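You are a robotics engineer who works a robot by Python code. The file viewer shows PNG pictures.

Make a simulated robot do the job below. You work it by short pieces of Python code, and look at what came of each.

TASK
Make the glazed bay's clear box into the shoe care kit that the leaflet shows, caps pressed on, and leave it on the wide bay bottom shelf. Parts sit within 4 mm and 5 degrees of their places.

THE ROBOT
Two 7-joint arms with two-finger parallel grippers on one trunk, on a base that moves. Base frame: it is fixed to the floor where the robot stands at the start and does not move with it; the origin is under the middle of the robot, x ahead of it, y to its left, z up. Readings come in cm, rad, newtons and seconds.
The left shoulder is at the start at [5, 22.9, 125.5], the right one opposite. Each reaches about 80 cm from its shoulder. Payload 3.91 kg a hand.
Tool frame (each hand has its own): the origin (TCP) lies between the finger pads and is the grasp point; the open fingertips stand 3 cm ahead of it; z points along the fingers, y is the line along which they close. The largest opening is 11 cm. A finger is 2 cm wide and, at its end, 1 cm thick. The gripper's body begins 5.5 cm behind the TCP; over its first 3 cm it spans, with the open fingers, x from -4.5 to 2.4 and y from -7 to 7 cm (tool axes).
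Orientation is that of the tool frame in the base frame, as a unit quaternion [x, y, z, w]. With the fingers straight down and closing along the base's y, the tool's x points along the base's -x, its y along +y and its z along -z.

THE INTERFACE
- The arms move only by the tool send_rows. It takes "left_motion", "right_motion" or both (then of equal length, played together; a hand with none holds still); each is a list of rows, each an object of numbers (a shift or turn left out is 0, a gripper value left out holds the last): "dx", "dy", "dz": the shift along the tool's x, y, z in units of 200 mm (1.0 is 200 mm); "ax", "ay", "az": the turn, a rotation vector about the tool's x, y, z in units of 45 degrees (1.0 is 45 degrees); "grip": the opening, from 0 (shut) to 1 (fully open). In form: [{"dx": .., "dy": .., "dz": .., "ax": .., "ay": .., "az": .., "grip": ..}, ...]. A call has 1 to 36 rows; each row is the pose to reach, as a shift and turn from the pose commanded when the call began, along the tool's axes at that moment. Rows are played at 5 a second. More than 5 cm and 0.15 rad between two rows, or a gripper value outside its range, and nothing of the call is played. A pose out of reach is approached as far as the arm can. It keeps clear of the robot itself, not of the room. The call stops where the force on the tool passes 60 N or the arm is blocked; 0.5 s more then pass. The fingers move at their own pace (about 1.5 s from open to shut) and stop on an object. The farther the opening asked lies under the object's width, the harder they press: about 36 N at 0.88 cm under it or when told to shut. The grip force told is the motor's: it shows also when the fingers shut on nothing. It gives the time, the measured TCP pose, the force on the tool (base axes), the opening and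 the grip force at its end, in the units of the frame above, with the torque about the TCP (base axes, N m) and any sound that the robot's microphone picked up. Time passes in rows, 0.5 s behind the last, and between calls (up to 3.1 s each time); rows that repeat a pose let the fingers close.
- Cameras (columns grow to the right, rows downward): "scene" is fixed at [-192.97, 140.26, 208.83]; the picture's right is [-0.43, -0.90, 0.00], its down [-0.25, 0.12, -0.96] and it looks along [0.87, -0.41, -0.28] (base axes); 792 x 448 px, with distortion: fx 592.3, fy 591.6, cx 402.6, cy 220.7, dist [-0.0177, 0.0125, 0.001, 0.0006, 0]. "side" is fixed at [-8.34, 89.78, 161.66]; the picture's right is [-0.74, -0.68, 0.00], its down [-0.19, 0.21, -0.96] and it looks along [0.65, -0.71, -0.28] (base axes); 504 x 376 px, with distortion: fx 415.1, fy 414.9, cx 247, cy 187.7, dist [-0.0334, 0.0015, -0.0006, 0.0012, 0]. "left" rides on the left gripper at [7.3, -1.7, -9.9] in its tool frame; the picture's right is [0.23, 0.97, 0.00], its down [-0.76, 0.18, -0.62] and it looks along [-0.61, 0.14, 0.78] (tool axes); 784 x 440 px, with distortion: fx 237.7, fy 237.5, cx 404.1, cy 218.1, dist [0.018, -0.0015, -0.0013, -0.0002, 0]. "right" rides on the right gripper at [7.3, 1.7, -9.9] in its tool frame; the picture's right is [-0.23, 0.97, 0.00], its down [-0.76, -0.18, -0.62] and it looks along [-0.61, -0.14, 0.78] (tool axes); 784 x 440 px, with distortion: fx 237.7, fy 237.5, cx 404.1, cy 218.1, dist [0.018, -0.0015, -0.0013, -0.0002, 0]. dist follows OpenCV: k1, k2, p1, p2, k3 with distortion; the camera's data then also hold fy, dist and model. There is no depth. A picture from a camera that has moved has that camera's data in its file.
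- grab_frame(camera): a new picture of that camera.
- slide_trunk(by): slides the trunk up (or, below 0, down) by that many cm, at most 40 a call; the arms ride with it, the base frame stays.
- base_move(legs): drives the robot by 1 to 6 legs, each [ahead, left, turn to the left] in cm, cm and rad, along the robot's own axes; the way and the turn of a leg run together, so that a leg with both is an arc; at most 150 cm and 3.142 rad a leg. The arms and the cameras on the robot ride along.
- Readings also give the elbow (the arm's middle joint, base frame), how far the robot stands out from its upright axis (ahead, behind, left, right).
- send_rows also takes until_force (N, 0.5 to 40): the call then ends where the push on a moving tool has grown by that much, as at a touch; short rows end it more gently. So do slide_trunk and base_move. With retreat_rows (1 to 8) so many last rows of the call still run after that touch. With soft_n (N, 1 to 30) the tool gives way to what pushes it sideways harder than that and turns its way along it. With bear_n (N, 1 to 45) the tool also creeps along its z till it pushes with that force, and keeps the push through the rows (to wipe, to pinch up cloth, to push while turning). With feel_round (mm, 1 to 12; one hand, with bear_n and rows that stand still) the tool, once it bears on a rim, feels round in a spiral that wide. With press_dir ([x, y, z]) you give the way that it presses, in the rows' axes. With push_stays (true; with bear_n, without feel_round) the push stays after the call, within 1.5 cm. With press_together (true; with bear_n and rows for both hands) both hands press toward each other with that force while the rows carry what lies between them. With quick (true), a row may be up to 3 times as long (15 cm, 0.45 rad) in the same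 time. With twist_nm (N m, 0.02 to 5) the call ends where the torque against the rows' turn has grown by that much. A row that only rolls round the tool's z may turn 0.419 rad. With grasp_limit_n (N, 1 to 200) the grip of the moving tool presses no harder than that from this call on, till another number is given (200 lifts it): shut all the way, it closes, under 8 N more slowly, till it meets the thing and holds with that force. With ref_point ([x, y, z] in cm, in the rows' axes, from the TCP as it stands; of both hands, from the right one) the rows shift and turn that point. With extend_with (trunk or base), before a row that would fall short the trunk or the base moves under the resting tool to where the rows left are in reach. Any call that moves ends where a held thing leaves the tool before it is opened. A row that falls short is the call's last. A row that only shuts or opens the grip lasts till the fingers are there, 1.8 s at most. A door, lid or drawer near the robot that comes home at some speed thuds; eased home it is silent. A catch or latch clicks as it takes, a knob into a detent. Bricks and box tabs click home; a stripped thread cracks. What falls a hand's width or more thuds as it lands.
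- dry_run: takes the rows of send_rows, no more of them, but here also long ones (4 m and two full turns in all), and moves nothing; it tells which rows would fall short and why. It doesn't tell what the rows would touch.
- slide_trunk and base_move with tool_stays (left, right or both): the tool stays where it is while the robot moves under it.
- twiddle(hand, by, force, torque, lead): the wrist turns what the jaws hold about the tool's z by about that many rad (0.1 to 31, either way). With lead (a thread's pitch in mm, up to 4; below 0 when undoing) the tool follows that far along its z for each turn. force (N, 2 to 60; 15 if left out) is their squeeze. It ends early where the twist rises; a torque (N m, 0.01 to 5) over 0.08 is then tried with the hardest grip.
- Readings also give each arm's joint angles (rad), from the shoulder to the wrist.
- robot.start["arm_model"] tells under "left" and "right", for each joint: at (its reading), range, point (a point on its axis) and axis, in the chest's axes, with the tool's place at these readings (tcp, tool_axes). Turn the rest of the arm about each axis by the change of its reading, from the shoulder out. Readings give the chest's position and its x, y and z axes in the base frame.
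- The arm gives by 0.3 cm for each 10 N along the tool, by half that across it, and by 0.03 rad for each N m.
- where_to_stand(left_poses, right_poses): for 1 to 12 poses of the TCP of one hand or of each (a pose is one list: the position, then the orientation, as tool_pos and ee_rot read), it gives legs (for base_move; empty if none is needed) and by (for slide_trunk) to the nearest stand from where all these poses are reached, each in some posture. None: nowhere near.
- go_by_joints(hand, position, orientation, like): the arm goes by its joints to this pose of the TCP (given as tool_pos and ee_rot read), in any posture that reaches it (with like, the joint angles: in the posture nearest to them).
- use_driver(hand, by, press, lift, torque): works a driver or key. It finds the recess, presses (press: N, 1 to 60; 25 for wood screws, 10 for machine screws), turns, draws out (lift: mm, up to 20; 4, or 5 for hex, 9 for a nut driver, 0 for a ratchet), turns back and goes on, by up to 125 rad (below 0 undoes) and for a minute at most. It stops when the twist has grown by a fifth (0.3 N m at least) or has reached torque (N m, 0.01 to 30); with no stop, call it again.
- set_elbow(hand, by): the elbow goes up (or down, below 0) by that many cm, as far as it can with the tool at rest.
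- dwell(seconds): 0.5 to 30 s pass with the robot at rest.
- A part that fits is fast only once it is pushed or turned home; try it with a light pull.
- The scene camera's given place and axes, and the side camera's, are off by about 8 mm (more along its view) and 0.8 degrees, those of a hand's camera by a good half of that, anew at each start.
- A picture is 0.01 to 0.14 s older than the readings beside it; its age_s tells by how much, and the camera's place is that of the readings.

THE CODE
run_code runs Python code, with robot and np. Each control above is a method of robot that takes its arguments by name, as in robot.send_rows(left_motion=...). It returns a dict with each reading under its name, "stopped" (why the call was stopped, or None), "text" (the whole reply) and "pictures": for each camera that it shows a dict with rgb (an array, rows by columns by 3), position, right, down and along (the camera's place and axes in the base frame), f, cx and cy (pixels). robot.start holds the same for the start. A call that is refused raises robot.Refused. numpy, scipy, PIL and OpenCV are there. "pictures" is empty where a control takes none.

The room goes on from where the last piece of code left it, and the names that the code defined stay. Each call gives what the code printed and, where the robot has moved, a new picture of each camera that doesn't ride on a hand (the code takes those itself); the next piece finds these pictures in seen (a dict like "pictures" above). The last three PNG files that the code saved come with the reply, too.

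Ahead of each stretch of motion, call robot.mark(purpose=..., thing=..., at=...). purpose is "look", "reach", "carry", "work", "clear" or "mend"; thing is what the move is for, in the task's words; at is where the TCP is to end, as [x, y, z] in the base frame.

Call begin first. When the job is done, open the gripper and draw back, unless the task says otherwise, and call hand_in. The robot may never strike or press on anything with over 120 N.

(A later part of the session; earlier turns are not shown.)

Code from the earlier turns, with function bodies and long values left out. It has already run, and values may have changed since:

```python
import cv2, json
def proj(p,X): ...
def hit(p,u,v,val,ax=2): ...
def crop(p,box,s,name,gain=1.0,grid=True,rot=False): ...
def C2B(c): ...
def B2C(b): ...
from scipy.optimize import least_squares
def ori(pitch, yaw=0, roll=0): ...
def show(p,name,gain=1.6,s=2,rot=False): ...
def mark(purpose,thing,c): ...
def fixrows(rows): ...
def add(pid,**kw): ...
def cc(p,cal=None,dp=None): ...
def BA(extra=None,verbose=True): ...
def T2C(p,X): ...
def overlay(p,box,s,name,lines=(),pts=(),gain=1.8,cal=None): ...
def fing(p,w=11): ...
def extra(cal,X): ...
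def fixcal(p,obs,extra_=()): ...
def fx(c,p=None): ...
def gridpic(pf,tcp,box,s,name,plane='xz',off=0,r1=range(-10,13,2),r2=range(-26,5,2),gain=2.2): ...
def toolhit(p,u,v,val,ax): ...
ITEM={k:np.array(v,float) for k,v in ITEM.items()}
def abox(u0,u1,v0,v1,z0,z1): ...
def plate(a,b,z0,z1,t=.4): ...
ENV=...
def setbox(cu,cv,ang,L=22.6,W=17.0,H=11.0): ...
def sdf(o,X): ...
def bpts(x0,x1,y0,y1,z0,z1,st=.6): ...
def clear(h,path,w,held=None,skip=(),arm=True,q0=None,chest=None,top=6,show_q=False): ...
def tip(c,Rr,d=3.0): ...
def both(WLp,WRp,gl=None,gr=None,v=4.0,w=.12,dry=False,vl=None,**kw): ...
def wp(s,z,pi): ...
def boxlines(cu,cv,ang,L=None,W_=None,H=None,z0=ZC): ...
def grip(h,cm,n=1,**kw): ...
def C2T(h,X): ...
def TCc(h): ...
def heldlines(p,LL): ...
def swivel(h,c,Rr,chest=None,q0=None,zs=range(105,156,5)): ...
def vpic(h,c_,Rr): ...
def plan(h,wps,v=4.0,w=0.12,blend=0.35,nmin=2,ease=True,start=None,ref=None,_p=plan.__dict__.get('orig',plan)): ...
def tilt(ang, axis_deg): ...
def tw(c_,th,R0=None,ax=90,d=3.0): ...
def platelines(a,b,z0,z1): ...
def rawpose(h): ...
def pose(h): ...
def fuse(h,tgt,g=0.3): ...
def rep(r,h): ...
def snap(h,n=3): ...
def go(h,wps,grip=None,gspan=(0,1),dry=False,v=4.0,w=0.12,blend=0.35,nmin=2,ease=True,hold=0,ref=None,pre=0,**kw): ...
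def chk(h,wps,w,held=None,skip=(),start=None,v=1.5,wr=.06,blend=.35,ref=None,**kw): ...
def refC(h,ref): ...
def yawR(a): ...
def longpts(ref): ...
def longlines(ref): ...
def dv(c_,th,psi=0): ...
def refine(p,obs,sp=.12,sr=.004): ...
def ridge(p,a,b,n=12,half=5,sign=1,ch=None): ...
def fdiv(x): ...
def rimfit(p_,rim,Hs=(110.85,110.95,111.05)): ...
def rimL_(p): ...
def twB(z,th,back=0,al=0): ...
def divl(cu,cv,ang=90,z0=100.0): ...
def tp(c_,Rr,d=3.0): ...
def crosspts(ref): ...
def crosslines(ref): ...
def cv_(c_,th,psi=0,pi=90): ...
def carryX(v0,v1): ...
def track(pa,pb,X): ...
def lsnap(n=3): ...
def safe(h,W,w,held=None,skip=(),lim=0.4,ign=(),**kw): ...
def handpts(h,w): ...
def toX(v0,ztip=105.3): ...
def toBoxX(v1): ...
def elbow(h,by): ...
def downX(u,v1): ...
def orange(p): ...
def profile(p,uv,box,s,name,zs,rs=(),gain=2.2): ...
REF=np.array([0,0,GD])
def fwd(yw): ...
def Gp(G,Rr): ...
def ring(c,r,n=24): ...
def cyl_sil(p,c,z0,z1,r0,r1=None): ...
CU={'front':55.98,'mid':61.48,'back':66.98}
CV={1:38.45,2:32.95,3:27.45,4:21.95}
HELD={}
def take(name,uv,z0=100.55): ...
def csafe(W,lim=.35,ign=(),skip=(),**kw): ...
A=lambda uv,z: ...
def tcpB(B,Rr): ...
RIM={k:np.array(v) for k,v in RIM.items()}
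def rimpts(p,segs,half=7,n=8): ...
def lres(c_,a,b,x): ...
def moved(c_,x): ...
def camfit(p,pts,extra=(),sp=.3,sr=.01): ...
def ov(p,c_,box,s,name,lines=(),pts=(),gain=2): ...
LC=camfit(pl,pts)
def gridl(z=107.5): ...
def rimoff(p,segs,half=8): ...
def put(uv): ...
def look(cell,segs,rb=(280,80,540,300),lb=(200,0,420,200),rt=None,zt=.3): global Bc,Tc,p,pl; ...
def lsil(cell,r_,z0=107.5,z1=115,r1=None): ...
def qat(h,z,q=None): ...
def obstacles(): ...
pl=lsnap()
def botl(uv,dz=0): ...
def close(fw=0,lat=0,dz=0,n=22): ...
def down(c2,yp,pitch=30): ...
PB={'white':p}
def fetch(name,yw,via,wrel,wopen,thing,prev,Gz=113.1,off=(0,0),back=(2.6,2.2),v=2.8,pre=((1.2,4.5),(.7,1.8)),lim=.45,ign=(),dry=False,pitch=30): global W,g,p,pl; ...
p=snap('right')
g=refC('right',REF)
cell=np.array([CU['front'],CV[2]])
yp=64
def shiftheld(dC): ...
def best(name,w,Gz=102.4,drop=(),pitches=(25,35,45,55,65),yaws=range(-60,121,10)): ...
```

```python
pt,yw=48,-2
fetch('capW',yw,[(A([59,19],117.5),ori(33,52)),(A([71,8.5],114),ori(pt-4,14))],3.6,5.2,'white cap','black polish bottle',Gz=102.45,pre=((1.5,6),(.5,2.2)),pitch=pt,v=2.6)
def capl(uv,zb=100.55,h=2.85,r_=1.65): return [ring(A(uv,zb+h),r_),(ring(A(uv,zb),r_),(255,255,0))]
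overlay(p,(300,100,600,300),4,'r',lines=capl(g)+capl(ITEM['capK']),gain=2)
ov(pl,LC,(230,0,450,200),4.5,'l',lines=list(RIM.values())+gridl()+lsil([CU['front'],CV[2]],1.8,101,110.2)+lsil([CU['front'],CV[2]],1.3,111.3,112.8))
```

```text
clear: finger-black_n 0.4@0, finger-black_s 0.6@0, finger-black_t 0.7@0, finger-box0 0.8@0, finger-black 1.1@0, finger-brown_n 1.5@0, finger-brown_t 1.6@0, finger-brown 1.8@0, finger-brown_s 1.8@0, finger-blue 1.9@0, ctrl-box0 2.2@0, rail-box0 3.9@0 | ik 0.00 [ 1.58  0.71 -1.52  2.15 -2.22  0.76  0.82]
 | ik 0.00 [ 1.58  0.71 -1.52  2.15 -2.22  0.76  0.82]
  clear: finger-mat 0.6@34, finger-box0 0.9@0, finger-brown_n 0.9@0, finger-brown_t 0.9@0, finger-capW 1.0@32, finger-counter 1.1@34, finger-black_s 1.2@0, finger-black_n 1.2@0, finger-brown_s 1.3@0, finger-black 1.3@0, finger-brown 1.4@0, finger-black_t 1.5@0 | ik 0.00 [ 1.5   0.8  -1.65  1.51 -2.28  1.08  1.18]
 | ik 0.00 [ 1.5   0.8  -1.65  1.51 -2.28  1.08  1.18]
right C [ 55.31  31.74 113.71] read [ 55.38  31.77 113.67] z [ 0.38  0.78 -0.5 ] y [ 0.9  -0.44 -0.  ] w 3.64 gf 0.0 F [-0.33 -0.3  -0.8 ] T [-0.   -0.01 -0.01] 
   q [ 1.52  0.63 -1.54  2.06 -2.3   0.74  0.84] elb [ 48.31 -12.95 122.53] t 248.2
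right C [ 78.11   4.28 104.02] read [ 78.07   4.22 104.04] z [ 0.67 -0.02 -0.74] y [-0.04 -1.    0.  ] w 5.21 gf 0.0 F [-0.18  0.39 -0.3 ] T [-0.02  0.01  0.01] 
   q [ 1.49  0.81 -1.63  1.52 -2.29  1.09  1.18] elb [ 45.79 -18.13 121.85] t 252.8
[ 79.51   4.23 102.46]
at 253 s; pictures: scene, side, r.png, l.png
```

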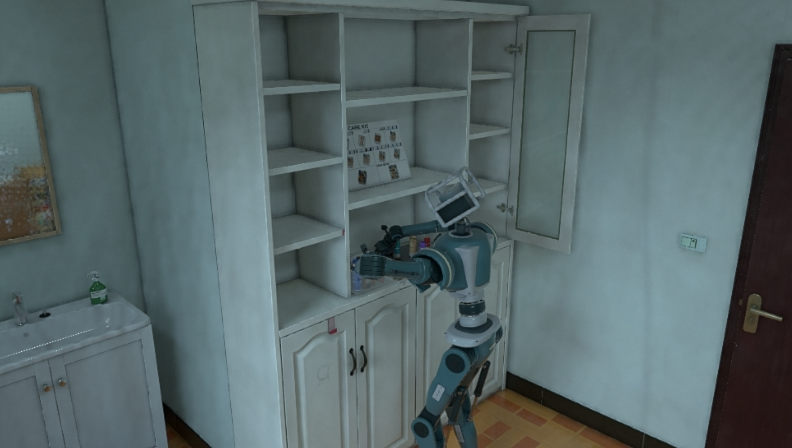

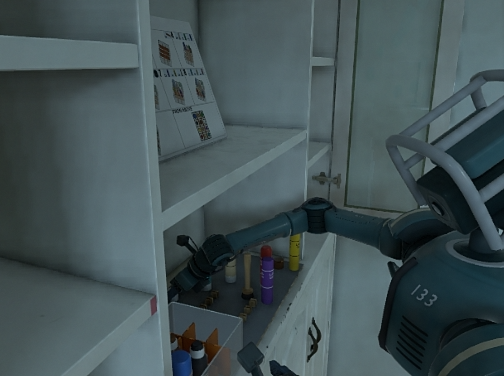

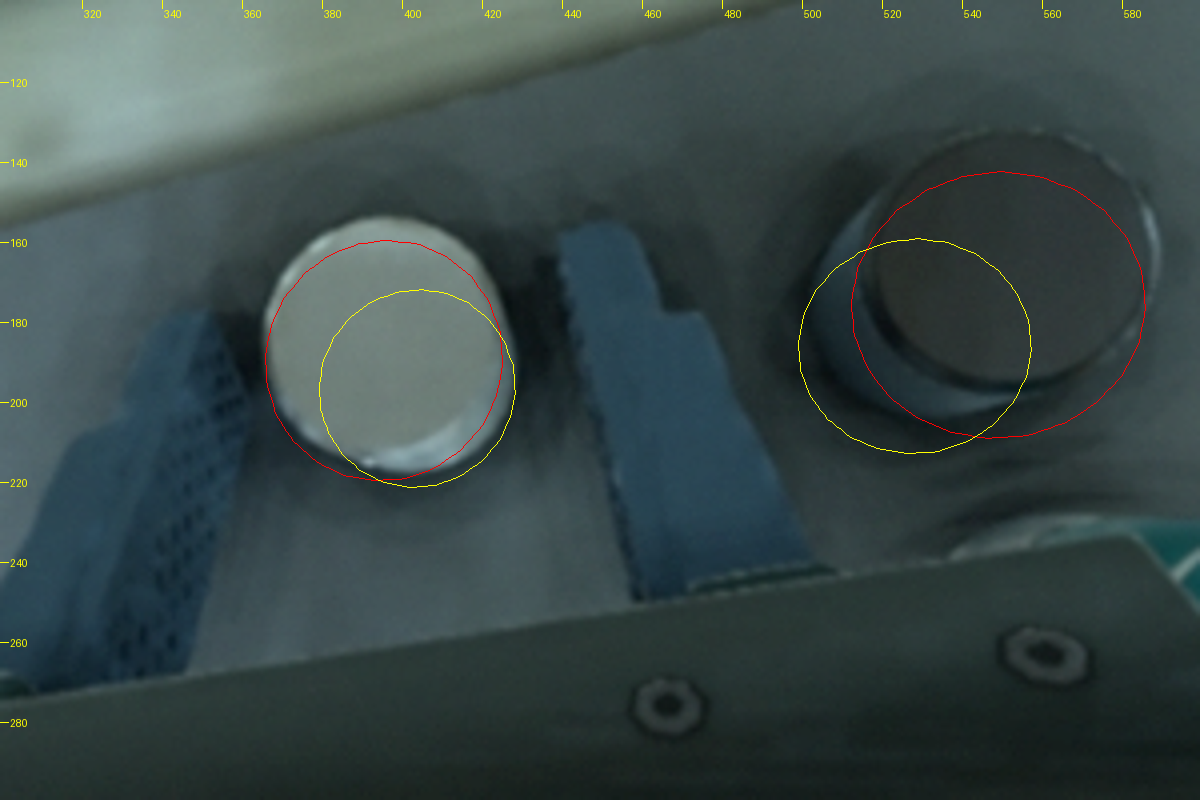

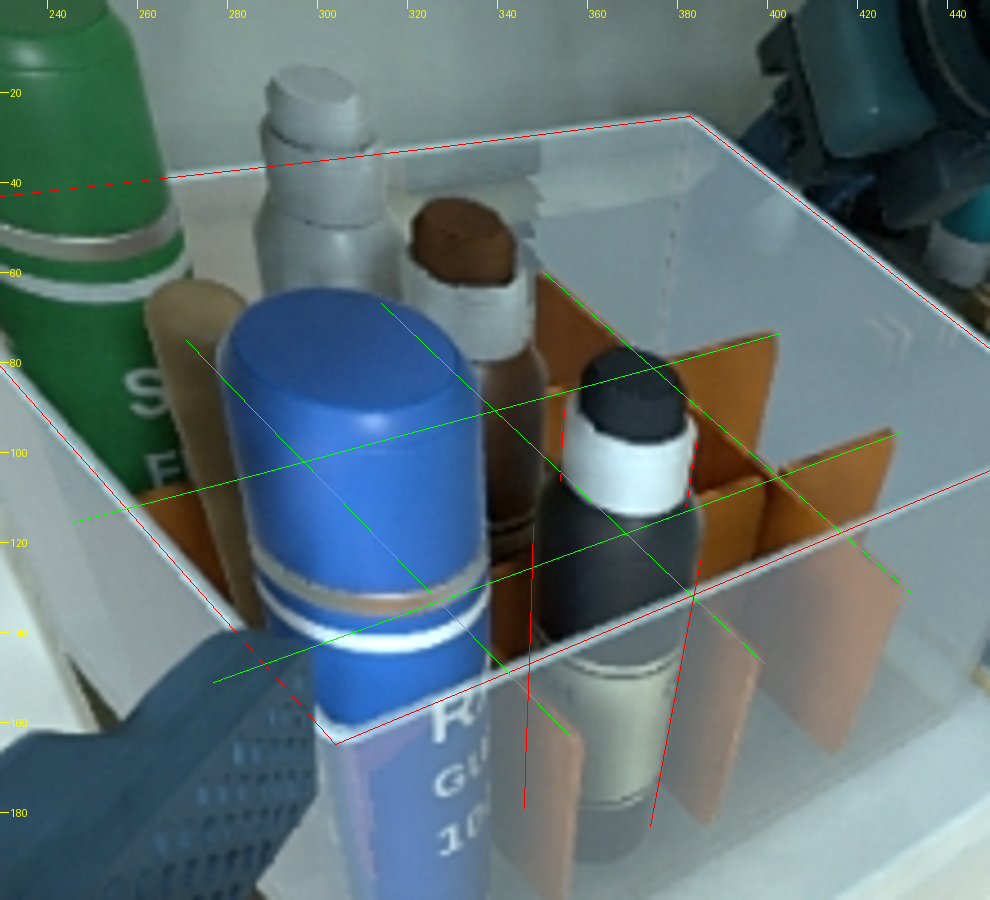

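```python
pcap=p
close(.35,0,n=30)
p=snap('right');g=refC('right',REF);print(g)
def edgefit(p,c0,r0,z,angs,sign=1,span=.45,ch=None,c_=None,fixr=None):
    """fit a level circle at height z to the strongest radial edge; angs in degrees (cabinet frame)"""
    c_=c_ or cc(p);im=cv2.GaussianBlur(p['rgb'].astype(np.float32).mean(2) if ch is None else ch,(0,0),.6);rs=np.arange(r0-span,r0+span,.01);P=[]
    for a in np.radians(angs):
        e=np.array([np.cos(a),np.sin(a)]);xy=proj(c_,np.c_[np.array(c0[:2])+rs[:,None]*e,np.full(len(rs),z)]).astype(np.float32)
        pr=cv2.remap(im,xy[:,:1],xy[:,1:],cv2.INTER_CUBIC)[:,0];gr=np.gradient(cv2.GaussianBlur(pr[:,None],(0,0),2)[:,0])
        gr=np.abs(gr) if sign==0 else -sign*gr
        P.append(np.array(c0[:2])+rs[np.argmax(gr)]*e)
    P=np.array(P);f=lambda x:np.linalg.norm(P-x[:2],axis=1)-(fixr or x[2])
    s=least_squares(f,[c0[0],c0[1],r0],loss='soft_l1',f_scale=.03);print('circle',np.round(s.x,3),'sd %.3f'%f(s.x).std());return s.x,P
x,P=edgefit(pcap,[79.87,4.25],1.6,103.3,np.r_[-70:150:10])
overlay(p,(330,130,470,250),7,'r',lines=capl(g,r_=1.6),gain=2)
show(pcap,'r2',gain=2,s=1.6)
```

```text
right C [ 78.42   4.26 104.02] read [ 78.33   4.25 104.02] z [ 0.67 -0.02 -0.74] y [-0.04 -1.    0.  ] w 3.3 gf 28.2 F [ 0.81 -0.41  0.2 ] T [-0.04 -0.07 -0.02] 
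   q [ 1.49  0.8  -1.63  1.51 -2.29  1.08  1.17] elb [ 46.32 -17.84 121.75] t 253.9
[ 79.82   4.21 102.46]
circle [79.81  4.18  1.69] sd 0.018
at 254 s; pictures: scene, side, r.png, r2.png
```

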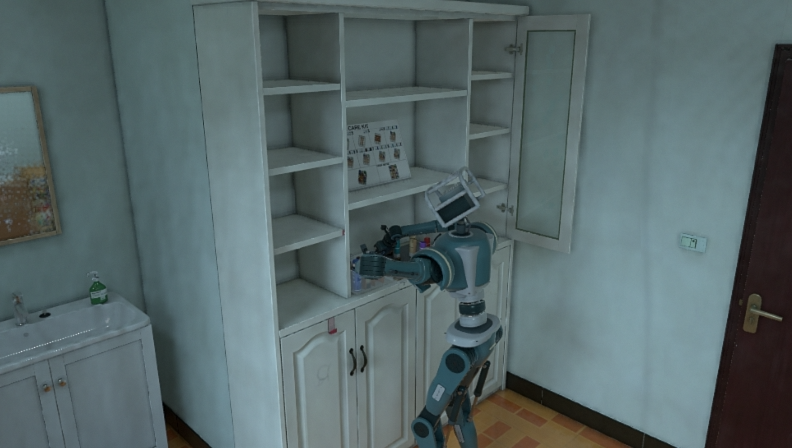

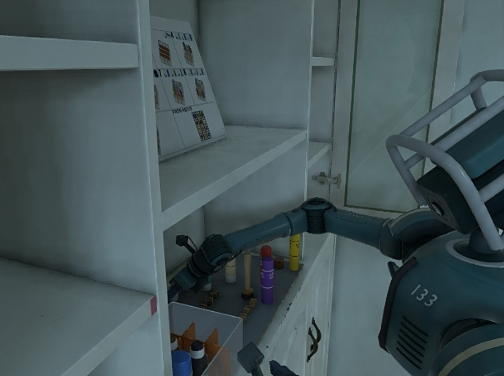

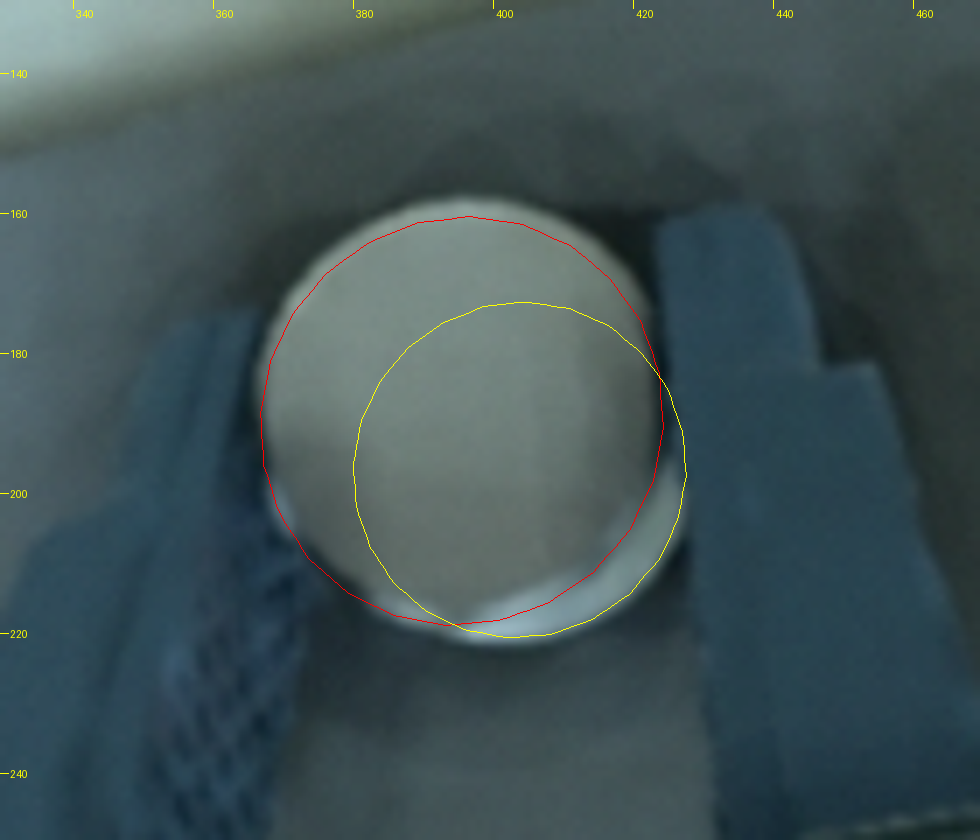

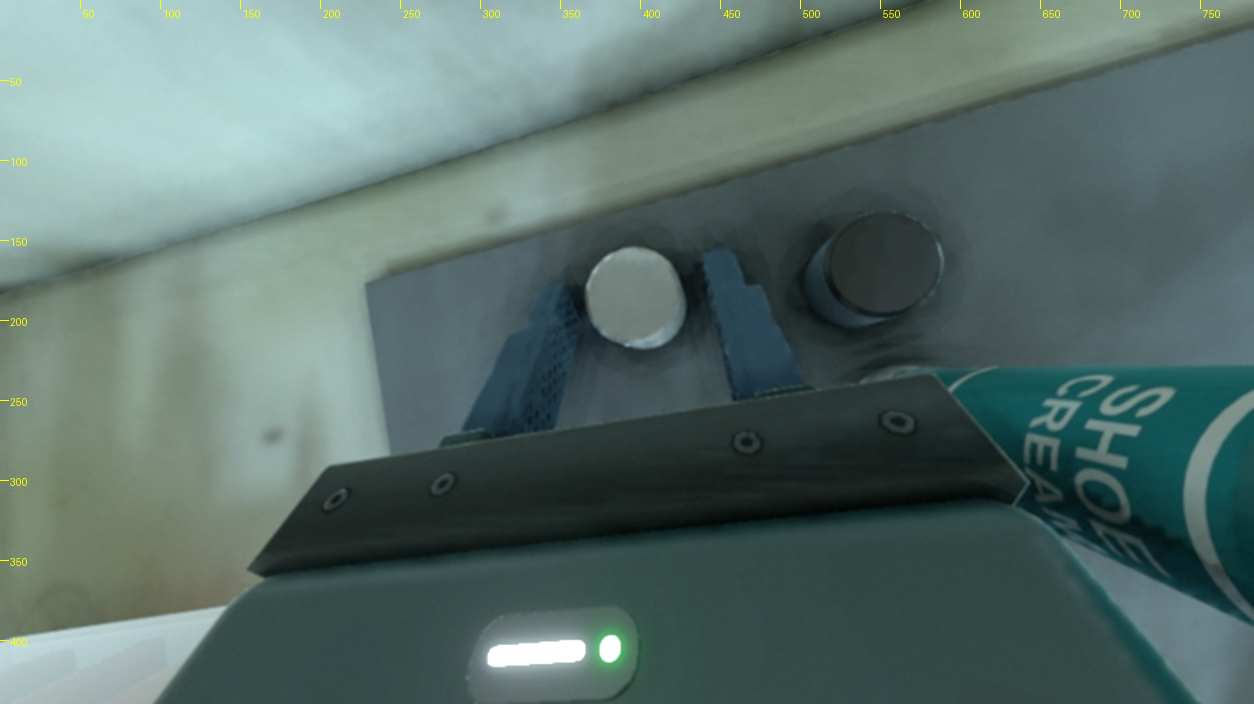

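```python
x,P=edgefit(p,g,1.69,103.3,np.r_[-50:50:7])
x,P=edgefit(p,g,1.69,103.3,np.r_[-50:50:7],fixr=1.69)
xk,P=edgefit(pcap,[79.0,-3.5],1.65,103.3,np.r_[-90:60:10],sign=0,fixr=1.69)
def takecap(name,uv):
    X=np.concatenate([ring(A(uv,z),1.7,16) for z in(100.55,101.5,102.5,103.4)])
    HELD.update(name=name,pts=np.array([C2T('right',x_) for x_ in X]),B=C2T('right',A(uv,100.55)),T=C2T('right',A(uv,103.4)),L=2.85,r=1.7);del ITEM[name]
uv=x[:2];print(uv-g[:2]);takecap('capW',uv)
ITEM['capK'][:2]=xk[:2];ITEM['capK'][3]=1.7
yp=72;bw=np.array([66.98,33.3]);S=A(bw-3.6*fwd(yp)[:2],114.6)
W=[(A(uv+[-.3,.3],104),ori(pt,-1)),(A([76,11],112.5),ori(pt,22)),(A([68,21],115.3),ori(pt,58)),(S,ori(pt,yp))]
csafe(W+[(A(bw,114.2),ori(pt,yp))],lim=.4,ign=('finger-mat',))
```

```text
circle [79.87  4.19  1.71] sd 0.007
circle [79.89  4.19  1.69] sd 0.007
circle [78.88 -3.62  1.65] sd 0.040
[ 0.07 -0.02]
  clear: held-white_t 0.7@30, held-mat 0.8@0, finger-white_t 1.2@30, held-counter 1.3@0, finger-mat 1.3@0, held-white_n 1.4@30, held-green 1.5@30, rail-teal 1.6@0, finger-green 1.8@30, finger-counter 1.8@0, finger-brown_t 1.9@28, finger-white_n 1.9@30 | ik 0.00 [ 1.63  0.43 -1.41  1.4  -1.5   1.04 -0.07]
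 | ik 0.00 [ 1.63  0.43 -1.41  1.4  -1.5   1.04 -0.07]
at 254 s; pictures: none, as the robot has not moved
```

```python
S=A(bw-4.0*fwd(yp)[:2],114.4);W[-1]=(S,ori(pt,yp))
mark('carry','white cap',tcpB(A(bw,114.0),ori(pt,yp)))
go('right',W,ref=HELD['B'],v=2.6,w=.11)
p=snap('right');pl=lsnap();Bc=refC('right',HELD['B']);Tc=refC('right',HELD['T']);print(Bc,Tc)
pts=rimoff(p,[('back',.3,.7)])
ov(p,cc(p),(290,60,510,270),5,'r',lines=[ring(Tc-[0,0,.1],1.69),ring(A(bw,113.6),.75),ring(A(bw-[5.5,0],113.6),.75)]+list(RIM.values())+gridl(),pts=pts)
ov(pl,LC,(250,0,410,130),6,'l',lines=lsil([CU['back'],CV[2]],1.3,111.3,112.8)+[ring(Bc-[0,.3,0],1.7)])
```

```text
right C [ 65.25  28.13 117.9 ] read [ 65.2   28.19 117.95] z [ 0.21  0.64 -0.74] y [ 0.95 -0.31 -0.  ] w 3.3 gf 27.8 F [-0.89 -0.09  0.1 ] T [ 0.02  0.   -0.01] 
   q [ 1.62  0.55 -1.39  1.54 -1.5   1.04 -0.05] elb [ 49.1  -10.86 126.28] t 257.7
[ 65.72  29.52 114.42] [ 65.73  29.53 117.27]
rim offsets {'back': (-0.04, 0.01)}
at 258 s; pictures: scene, side, r.png, l.png
```

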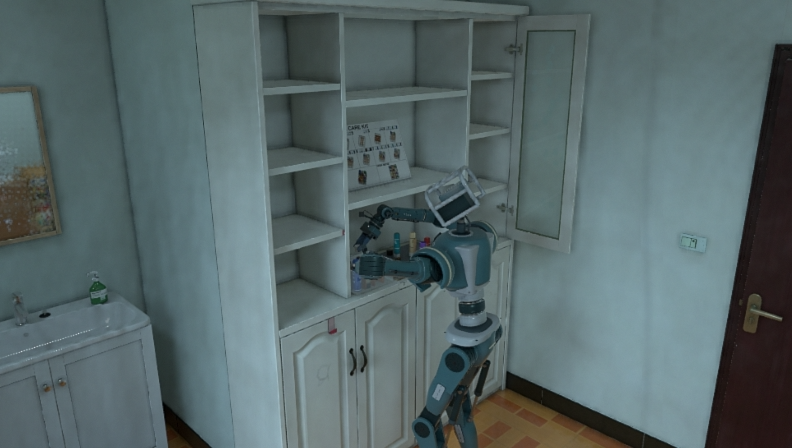

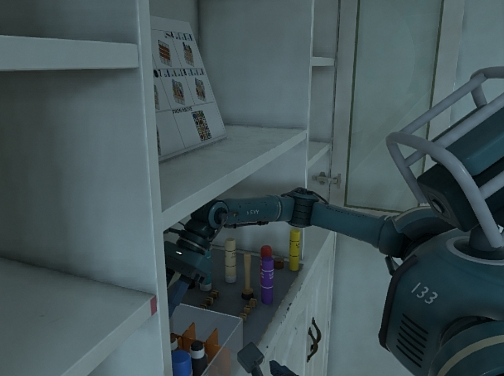

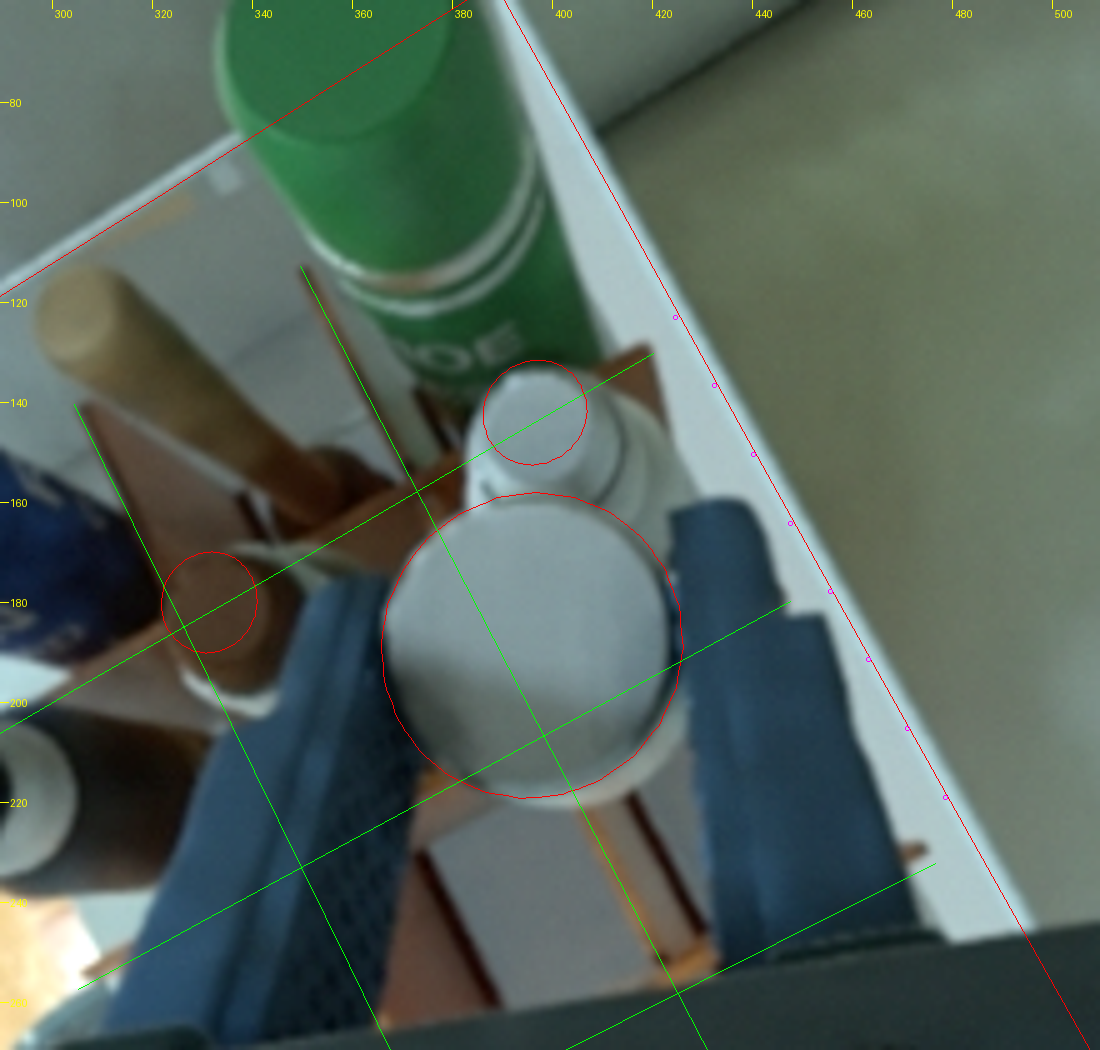

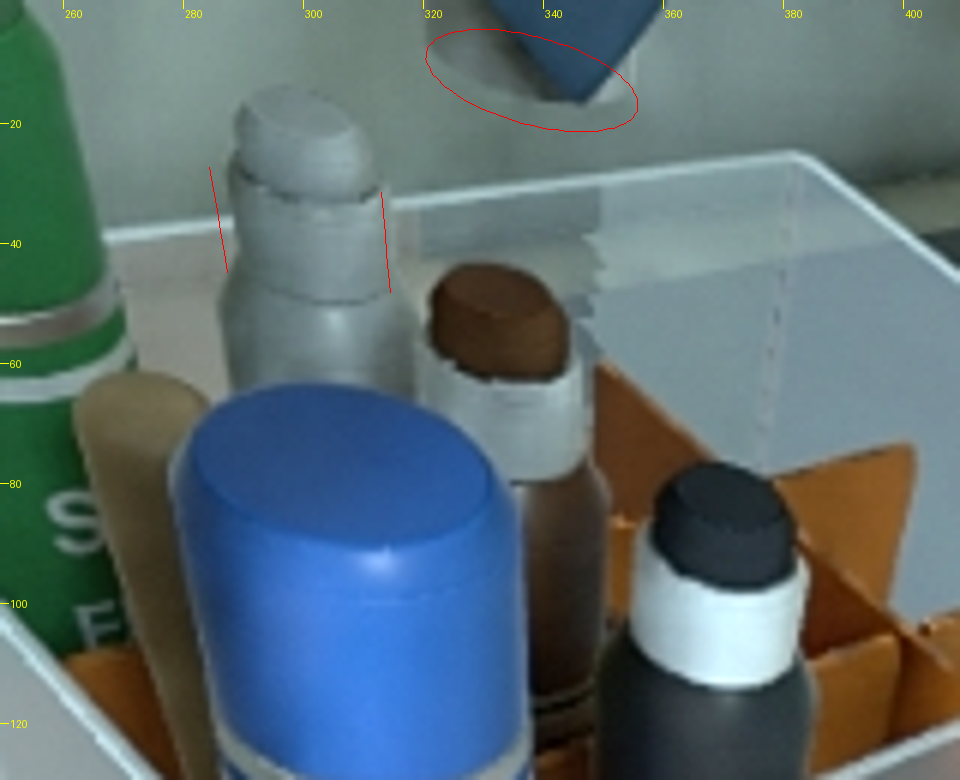

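```python
cp=cc(p)
est=hit(cp,397.4,143.2,113.6);print(est)
ov(p,cp,(370,120,435,175),16,'r',lines=[ring(est,.75),(ring(A(est,112.8),1.1),(255,255,0)),(ring(A(est,112.8),1.3),(0,255,0)),(ring(A(est,111.3),1.3),(0,255,255))],gain=1.7)
x,P=edgefit(p,Tc,1.69,Tc[2]-.1,np.r_[20:125:7],sign=0,span=.2,fixr=1.69);print(x[:2]-Tc[:2])
```

```text
[ 67.    33.19 113.6 ]
circle [65.58 29.51  1.69] sd 0.073
[-0.15 -0.02]
at 258 s; pictures: r.png
```

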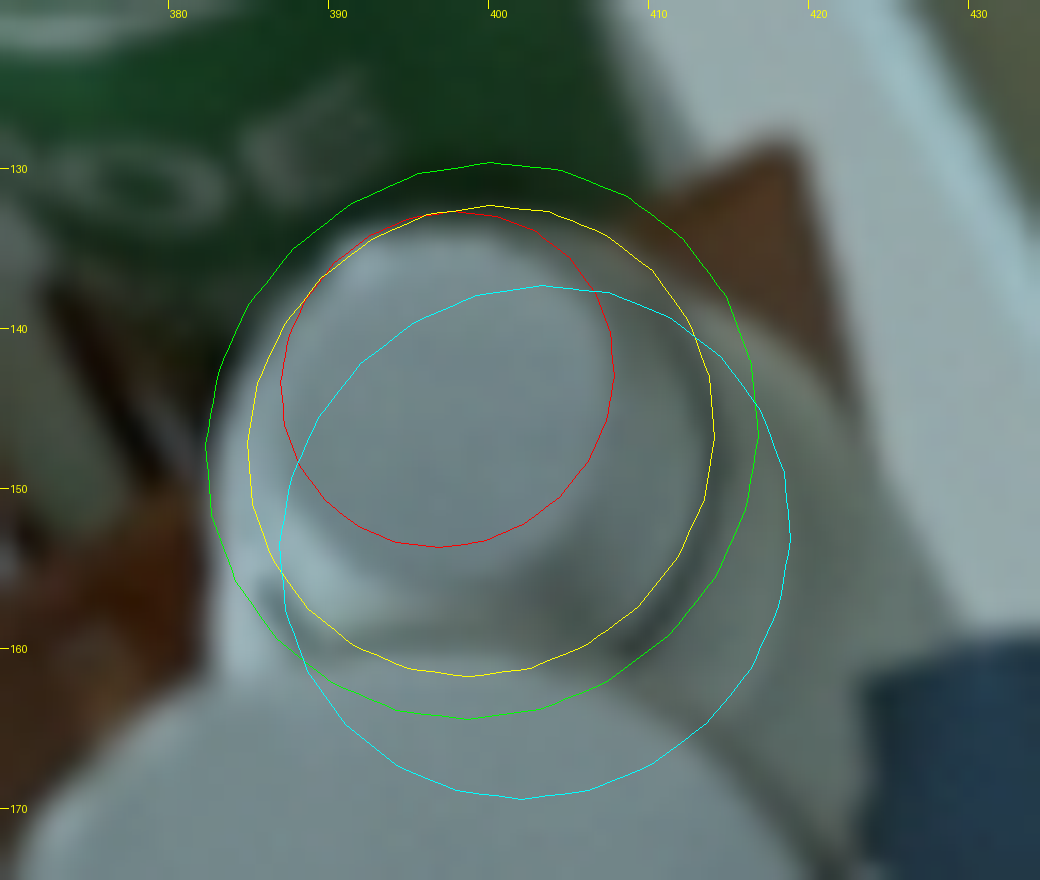

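```python
bw=np.array([66.97,33.12])
go('right',[(A(bw,114.2),ori(pt,yp)),(A(bw,113.2),ori(pt,yp))],ref=HELD['B'],v=1.0,blend=.3)
p=snap('right');pl=lsnap();Bc=refC('right',HELD['B']);Tc=refC('right',HELD['T']);print(Bc,Tc)
ov(p,cc(p),(290,90,510,280),5,'r',lines=[ring(Tc-[0,0,.1],1.69),ring(A(bw,110.3),1.8),ring(A(bw-[5.45,0],113.6),.75)]+list(RIM.values())+gridl())
wl=[66.98,32.85]
ov(pl,LC,(260,0,350,80),11,'l',lines=lsil(wl,1.3,111.3,112.8)+lsil(wl,1.7,113.6,116))
```

```text
right C [ 66.55  31.68 116.7 ] read [ 66.68  31.59 116.75] z [ 0.21  0.64 -0.74] y [ 0.95 -0.31 -0.  ] w 3.3 gf 28.5 F [0.33 0.3  0.2 ] T [0.02 0.   0.01] 
   q [ 1.61  0.43 -1.41  1.41 -1.52  1.02 -0.07] elb [ 49.72  -6.85 125.3 ] t 259.4
[ 67.02  33.08 113.22] [ 67.03  33.08 116.07]
at 259 s; pictures: scene, side, r.png, l.png
```

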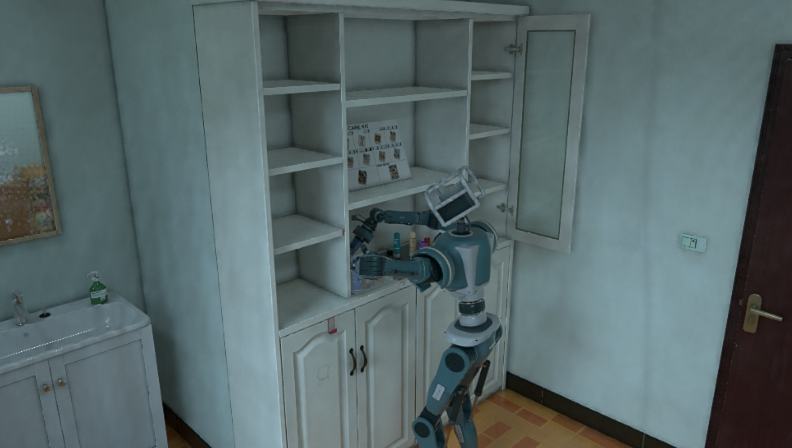

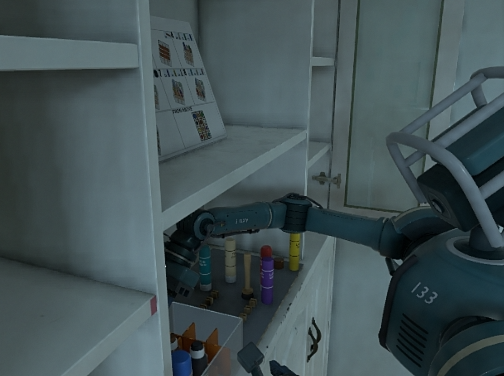

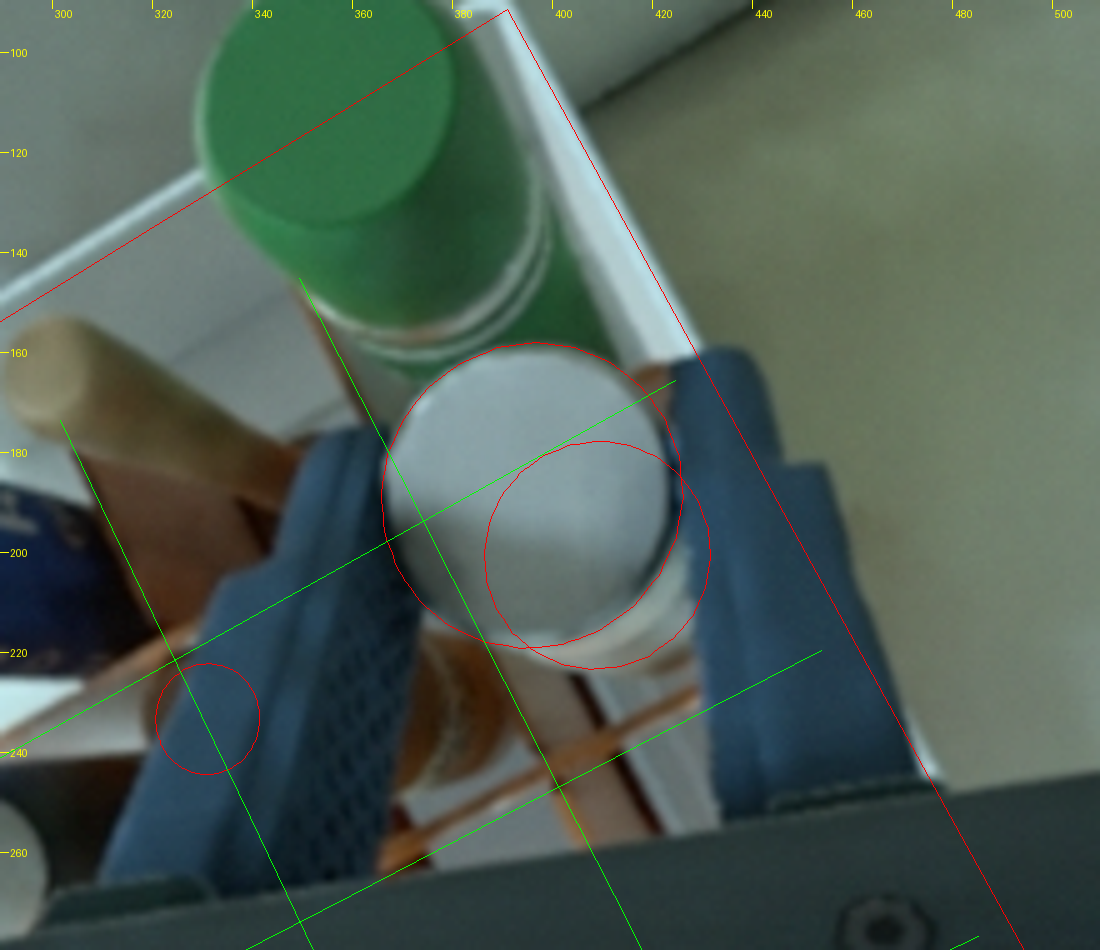

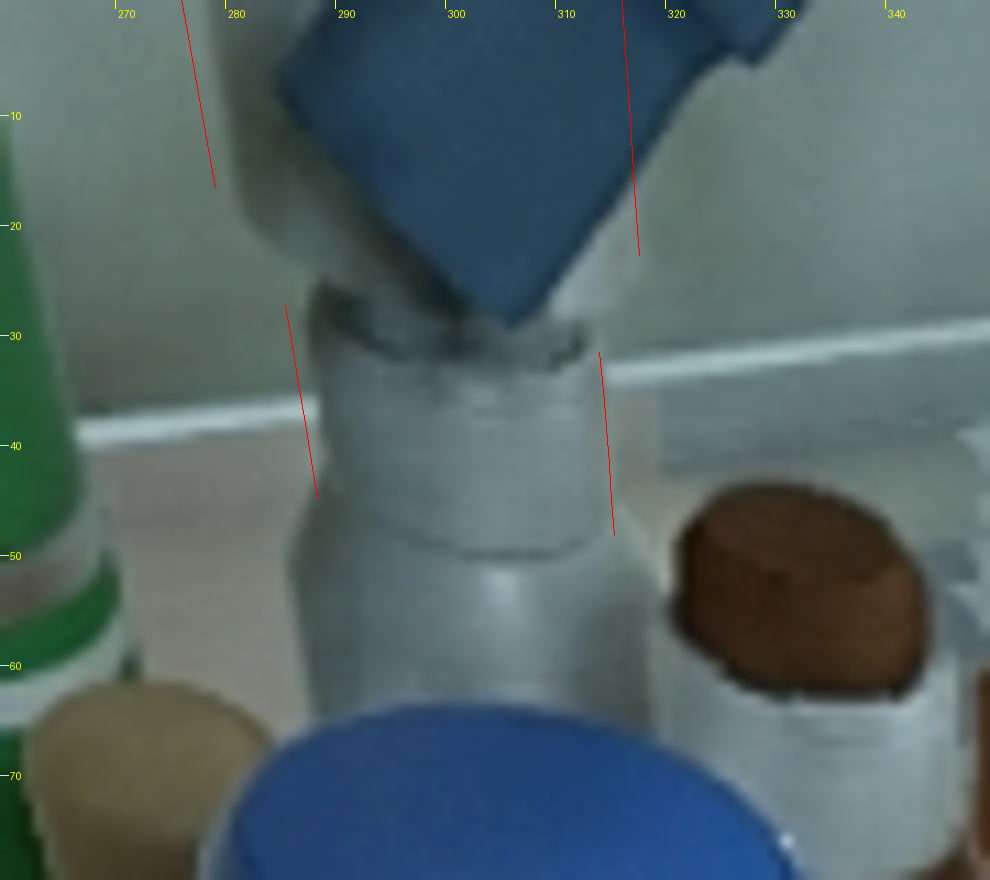

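```python
bw=np.array([66.95,33.2])
mark('work','white cap',tcpB(A(bw,110.9),ori(pt,yp)))
r=go('right',[(A(bw,112.95),ori(pt,yp)),(A(bw,110.4),ori(pt,yp))],ref=HELD['B'],v=.25,ease=False,until_force=5)
p=snap('right');pl=lsnap();Bc=refC('right',HELD['B']);Tc=refC('right',HELD['T']);print(Bc,Tc)
ov(p,cc(p),(290,90,510,280),5,'r',lines=[ring(Tc-[0,0,.1],1.69)]+list(RIM.values())+gridl())
ov(pl,LC,(260,0,350,80),11,'l',lines=lsil(wl,1.3,111.3,112.8))
```

```text
right C [ 66.49  31.77 114.75] read [ 66.52  31.7  114.75] z [ 0.21  0.64 -0.74] y [ 0.95 -0.31 -0.  ] w 3.3 gf 28.2 F [-0.35 -0.08  0.6 ] T [-0.02  0.04  0.03] 
   q [ 1.61  0.44 -1.46  1.42 -1.51  0.97 -0.07] elb [ 49.82  -7.13 124.68] t 262.4
  >> stopped in row 12 (right hand): the force on the tool changed by as much as was asked; the commanded pose now lies on the row's line, as far along as the tool got
[ 66.96  33.17 111.28] [ 66.96  33.17 114.13]
at 262 s; pictures: scene, side, r.png, l.png
```

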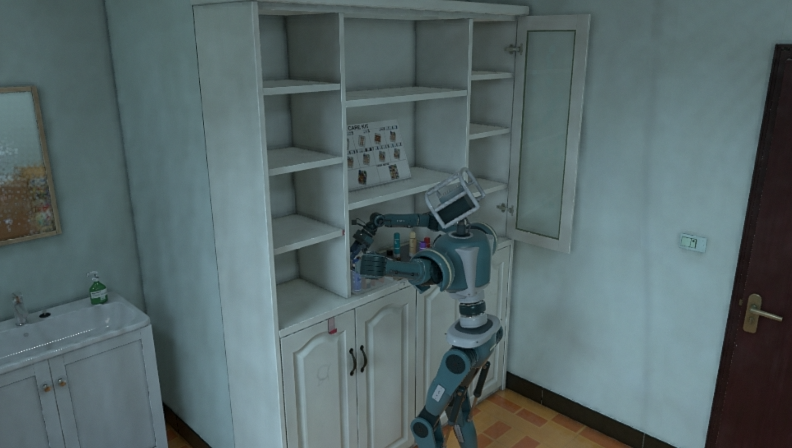

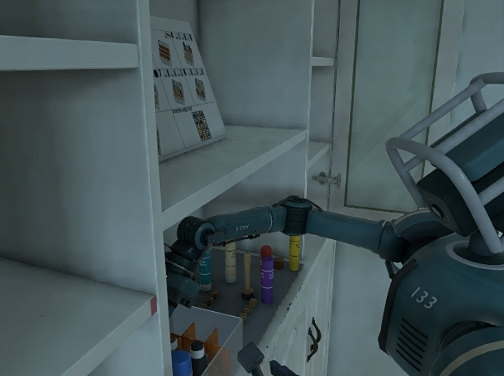

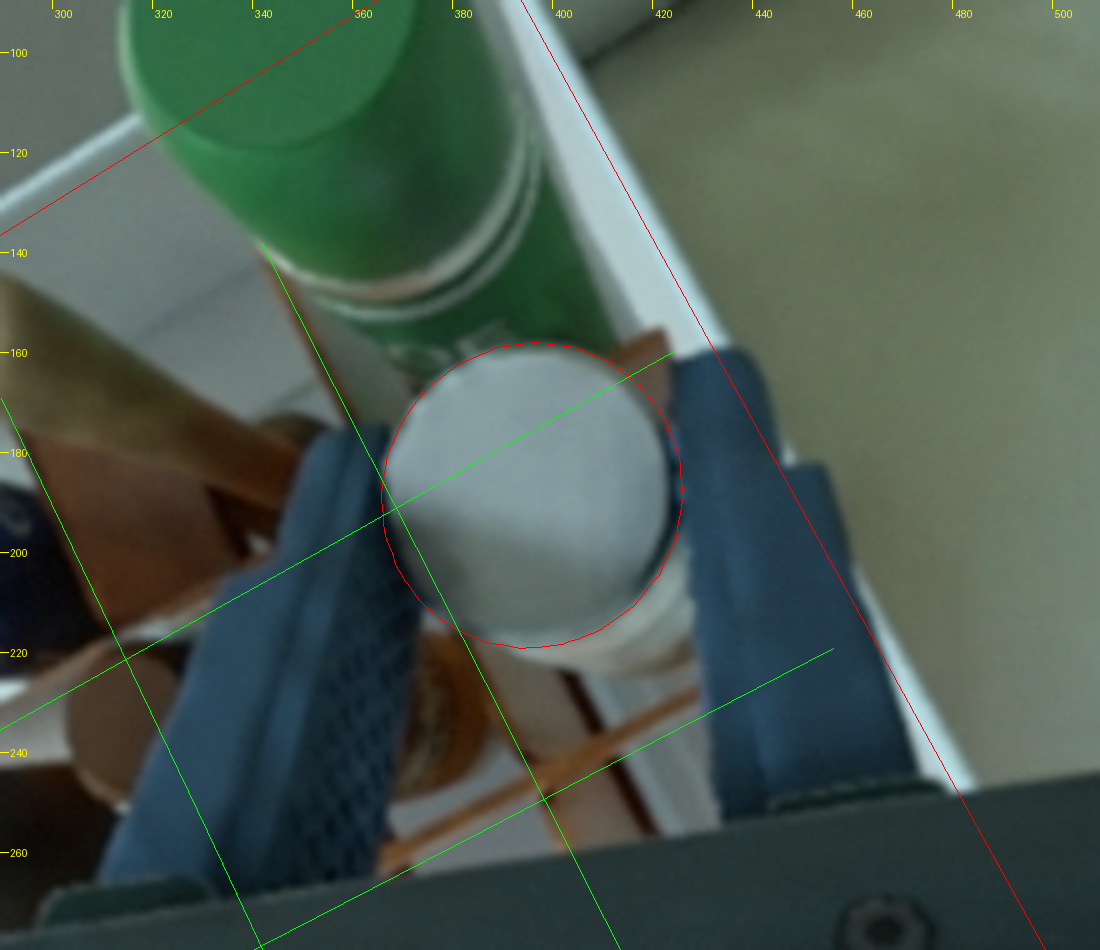

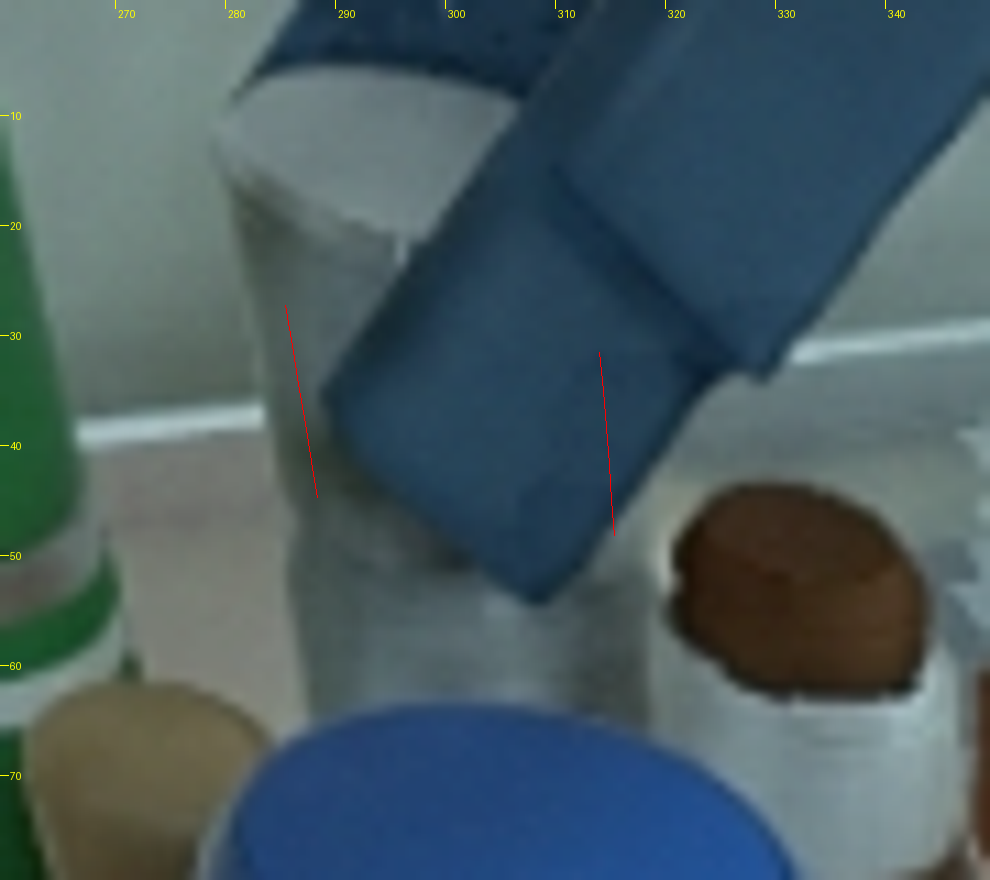

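```python
def rawB():
    p_,R_=rawpose('right');return B2C(p_+R_.apply(HELD['B']))
b0=refC('right',HELD['B']);print('raw',rawB())
r=go('right',[(b0-[0,0,.7],ori(pt,yp))],ref=HELD['B'],v=.18,ease=False,hold=2)
print(r['text']);print('raw',rawB())
p=snap('right');pl=lsnap()
ov(pl,LC,(260,0,350,80),11,'l',lines=lsil(wl,1.3,111.3,112.8))
crop(p,(290,90,510,280),5,'r',2)
```

```text
raw [ 66.98  33.1  111.28]
  (pose taken from the reading)
right C [ 66.5   31.7  114.71] read [ 66.5   31.7  114.71] z [ 0.21  0.64 -0.74] y [ 0.95 -0.31  0.  ] w 3.3 gf 27.5 F [ 0.05 -3.01 12.2 ] T [-0.03 -0.01 -0.01] 
   q [ 1.61  0.44 -1.46  1.42 -1.51  0.96 -0.08] elb [ 50.02  -7.43 124.4 ] t 263.6
  >> heard: snap
t: 263.6
left_tool_pos: [26.02, 54.02, 116.44]
left_ee_rot: [0.792, -0.19, 0.563, 0.138]
left_force: [0.9, 0.2, 0.5]
left_mean force: [-0.11, -0.17, -0.11]
left_ft_torque: [0.02, -0.06, 0.0]
left_width: 11.0
left_grip_force: 0.0
left_joint angles: [-0.328, 1.967, 0.159, 2.428, 0.67, 0.129, -2.166]
left_elbow: [-16.33, 70.16, 134.44]
right_tool_pos: [51.19, 52.98, 114.71]
right_ee_rot: [0.643, 0.675, 0.251, -0.261]
right_force: [1.1, -2.8, 12.2]
right_mean force: [0.43, -1.97, 11.69]
right_ft_torque: [-0.02, -0.02, -0.01]
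right_width: 3.3
right_grip_force: 27.5
right_joint angles: [1.606, 0.442, -1.457, 1.421, -1.506, 0.963, -0.079]
right_elbow: [49.45, 10.56, 124.4]
right joints allow a turn about the tool's z of: [3.142, -2.793]
trunk travel left (down, up): [-45.3, 5.0]
robot x, y, heading: [2.22, 21.17, 0.573]
stands out: [62.2, 29.5, 58.7, 40.9]
chest position: [2.09, 21.02, 123.35]
chest axes: [[0.841, 0.5411, 0.0013], [-0.5411, 0.841, 0.0002], [-0.0009, -0.0009, 1.0]]
heard: snap
raw [ 66.98  33.12 111.25]
at 264 s; pictures: scene, side, l.png, r.png
```

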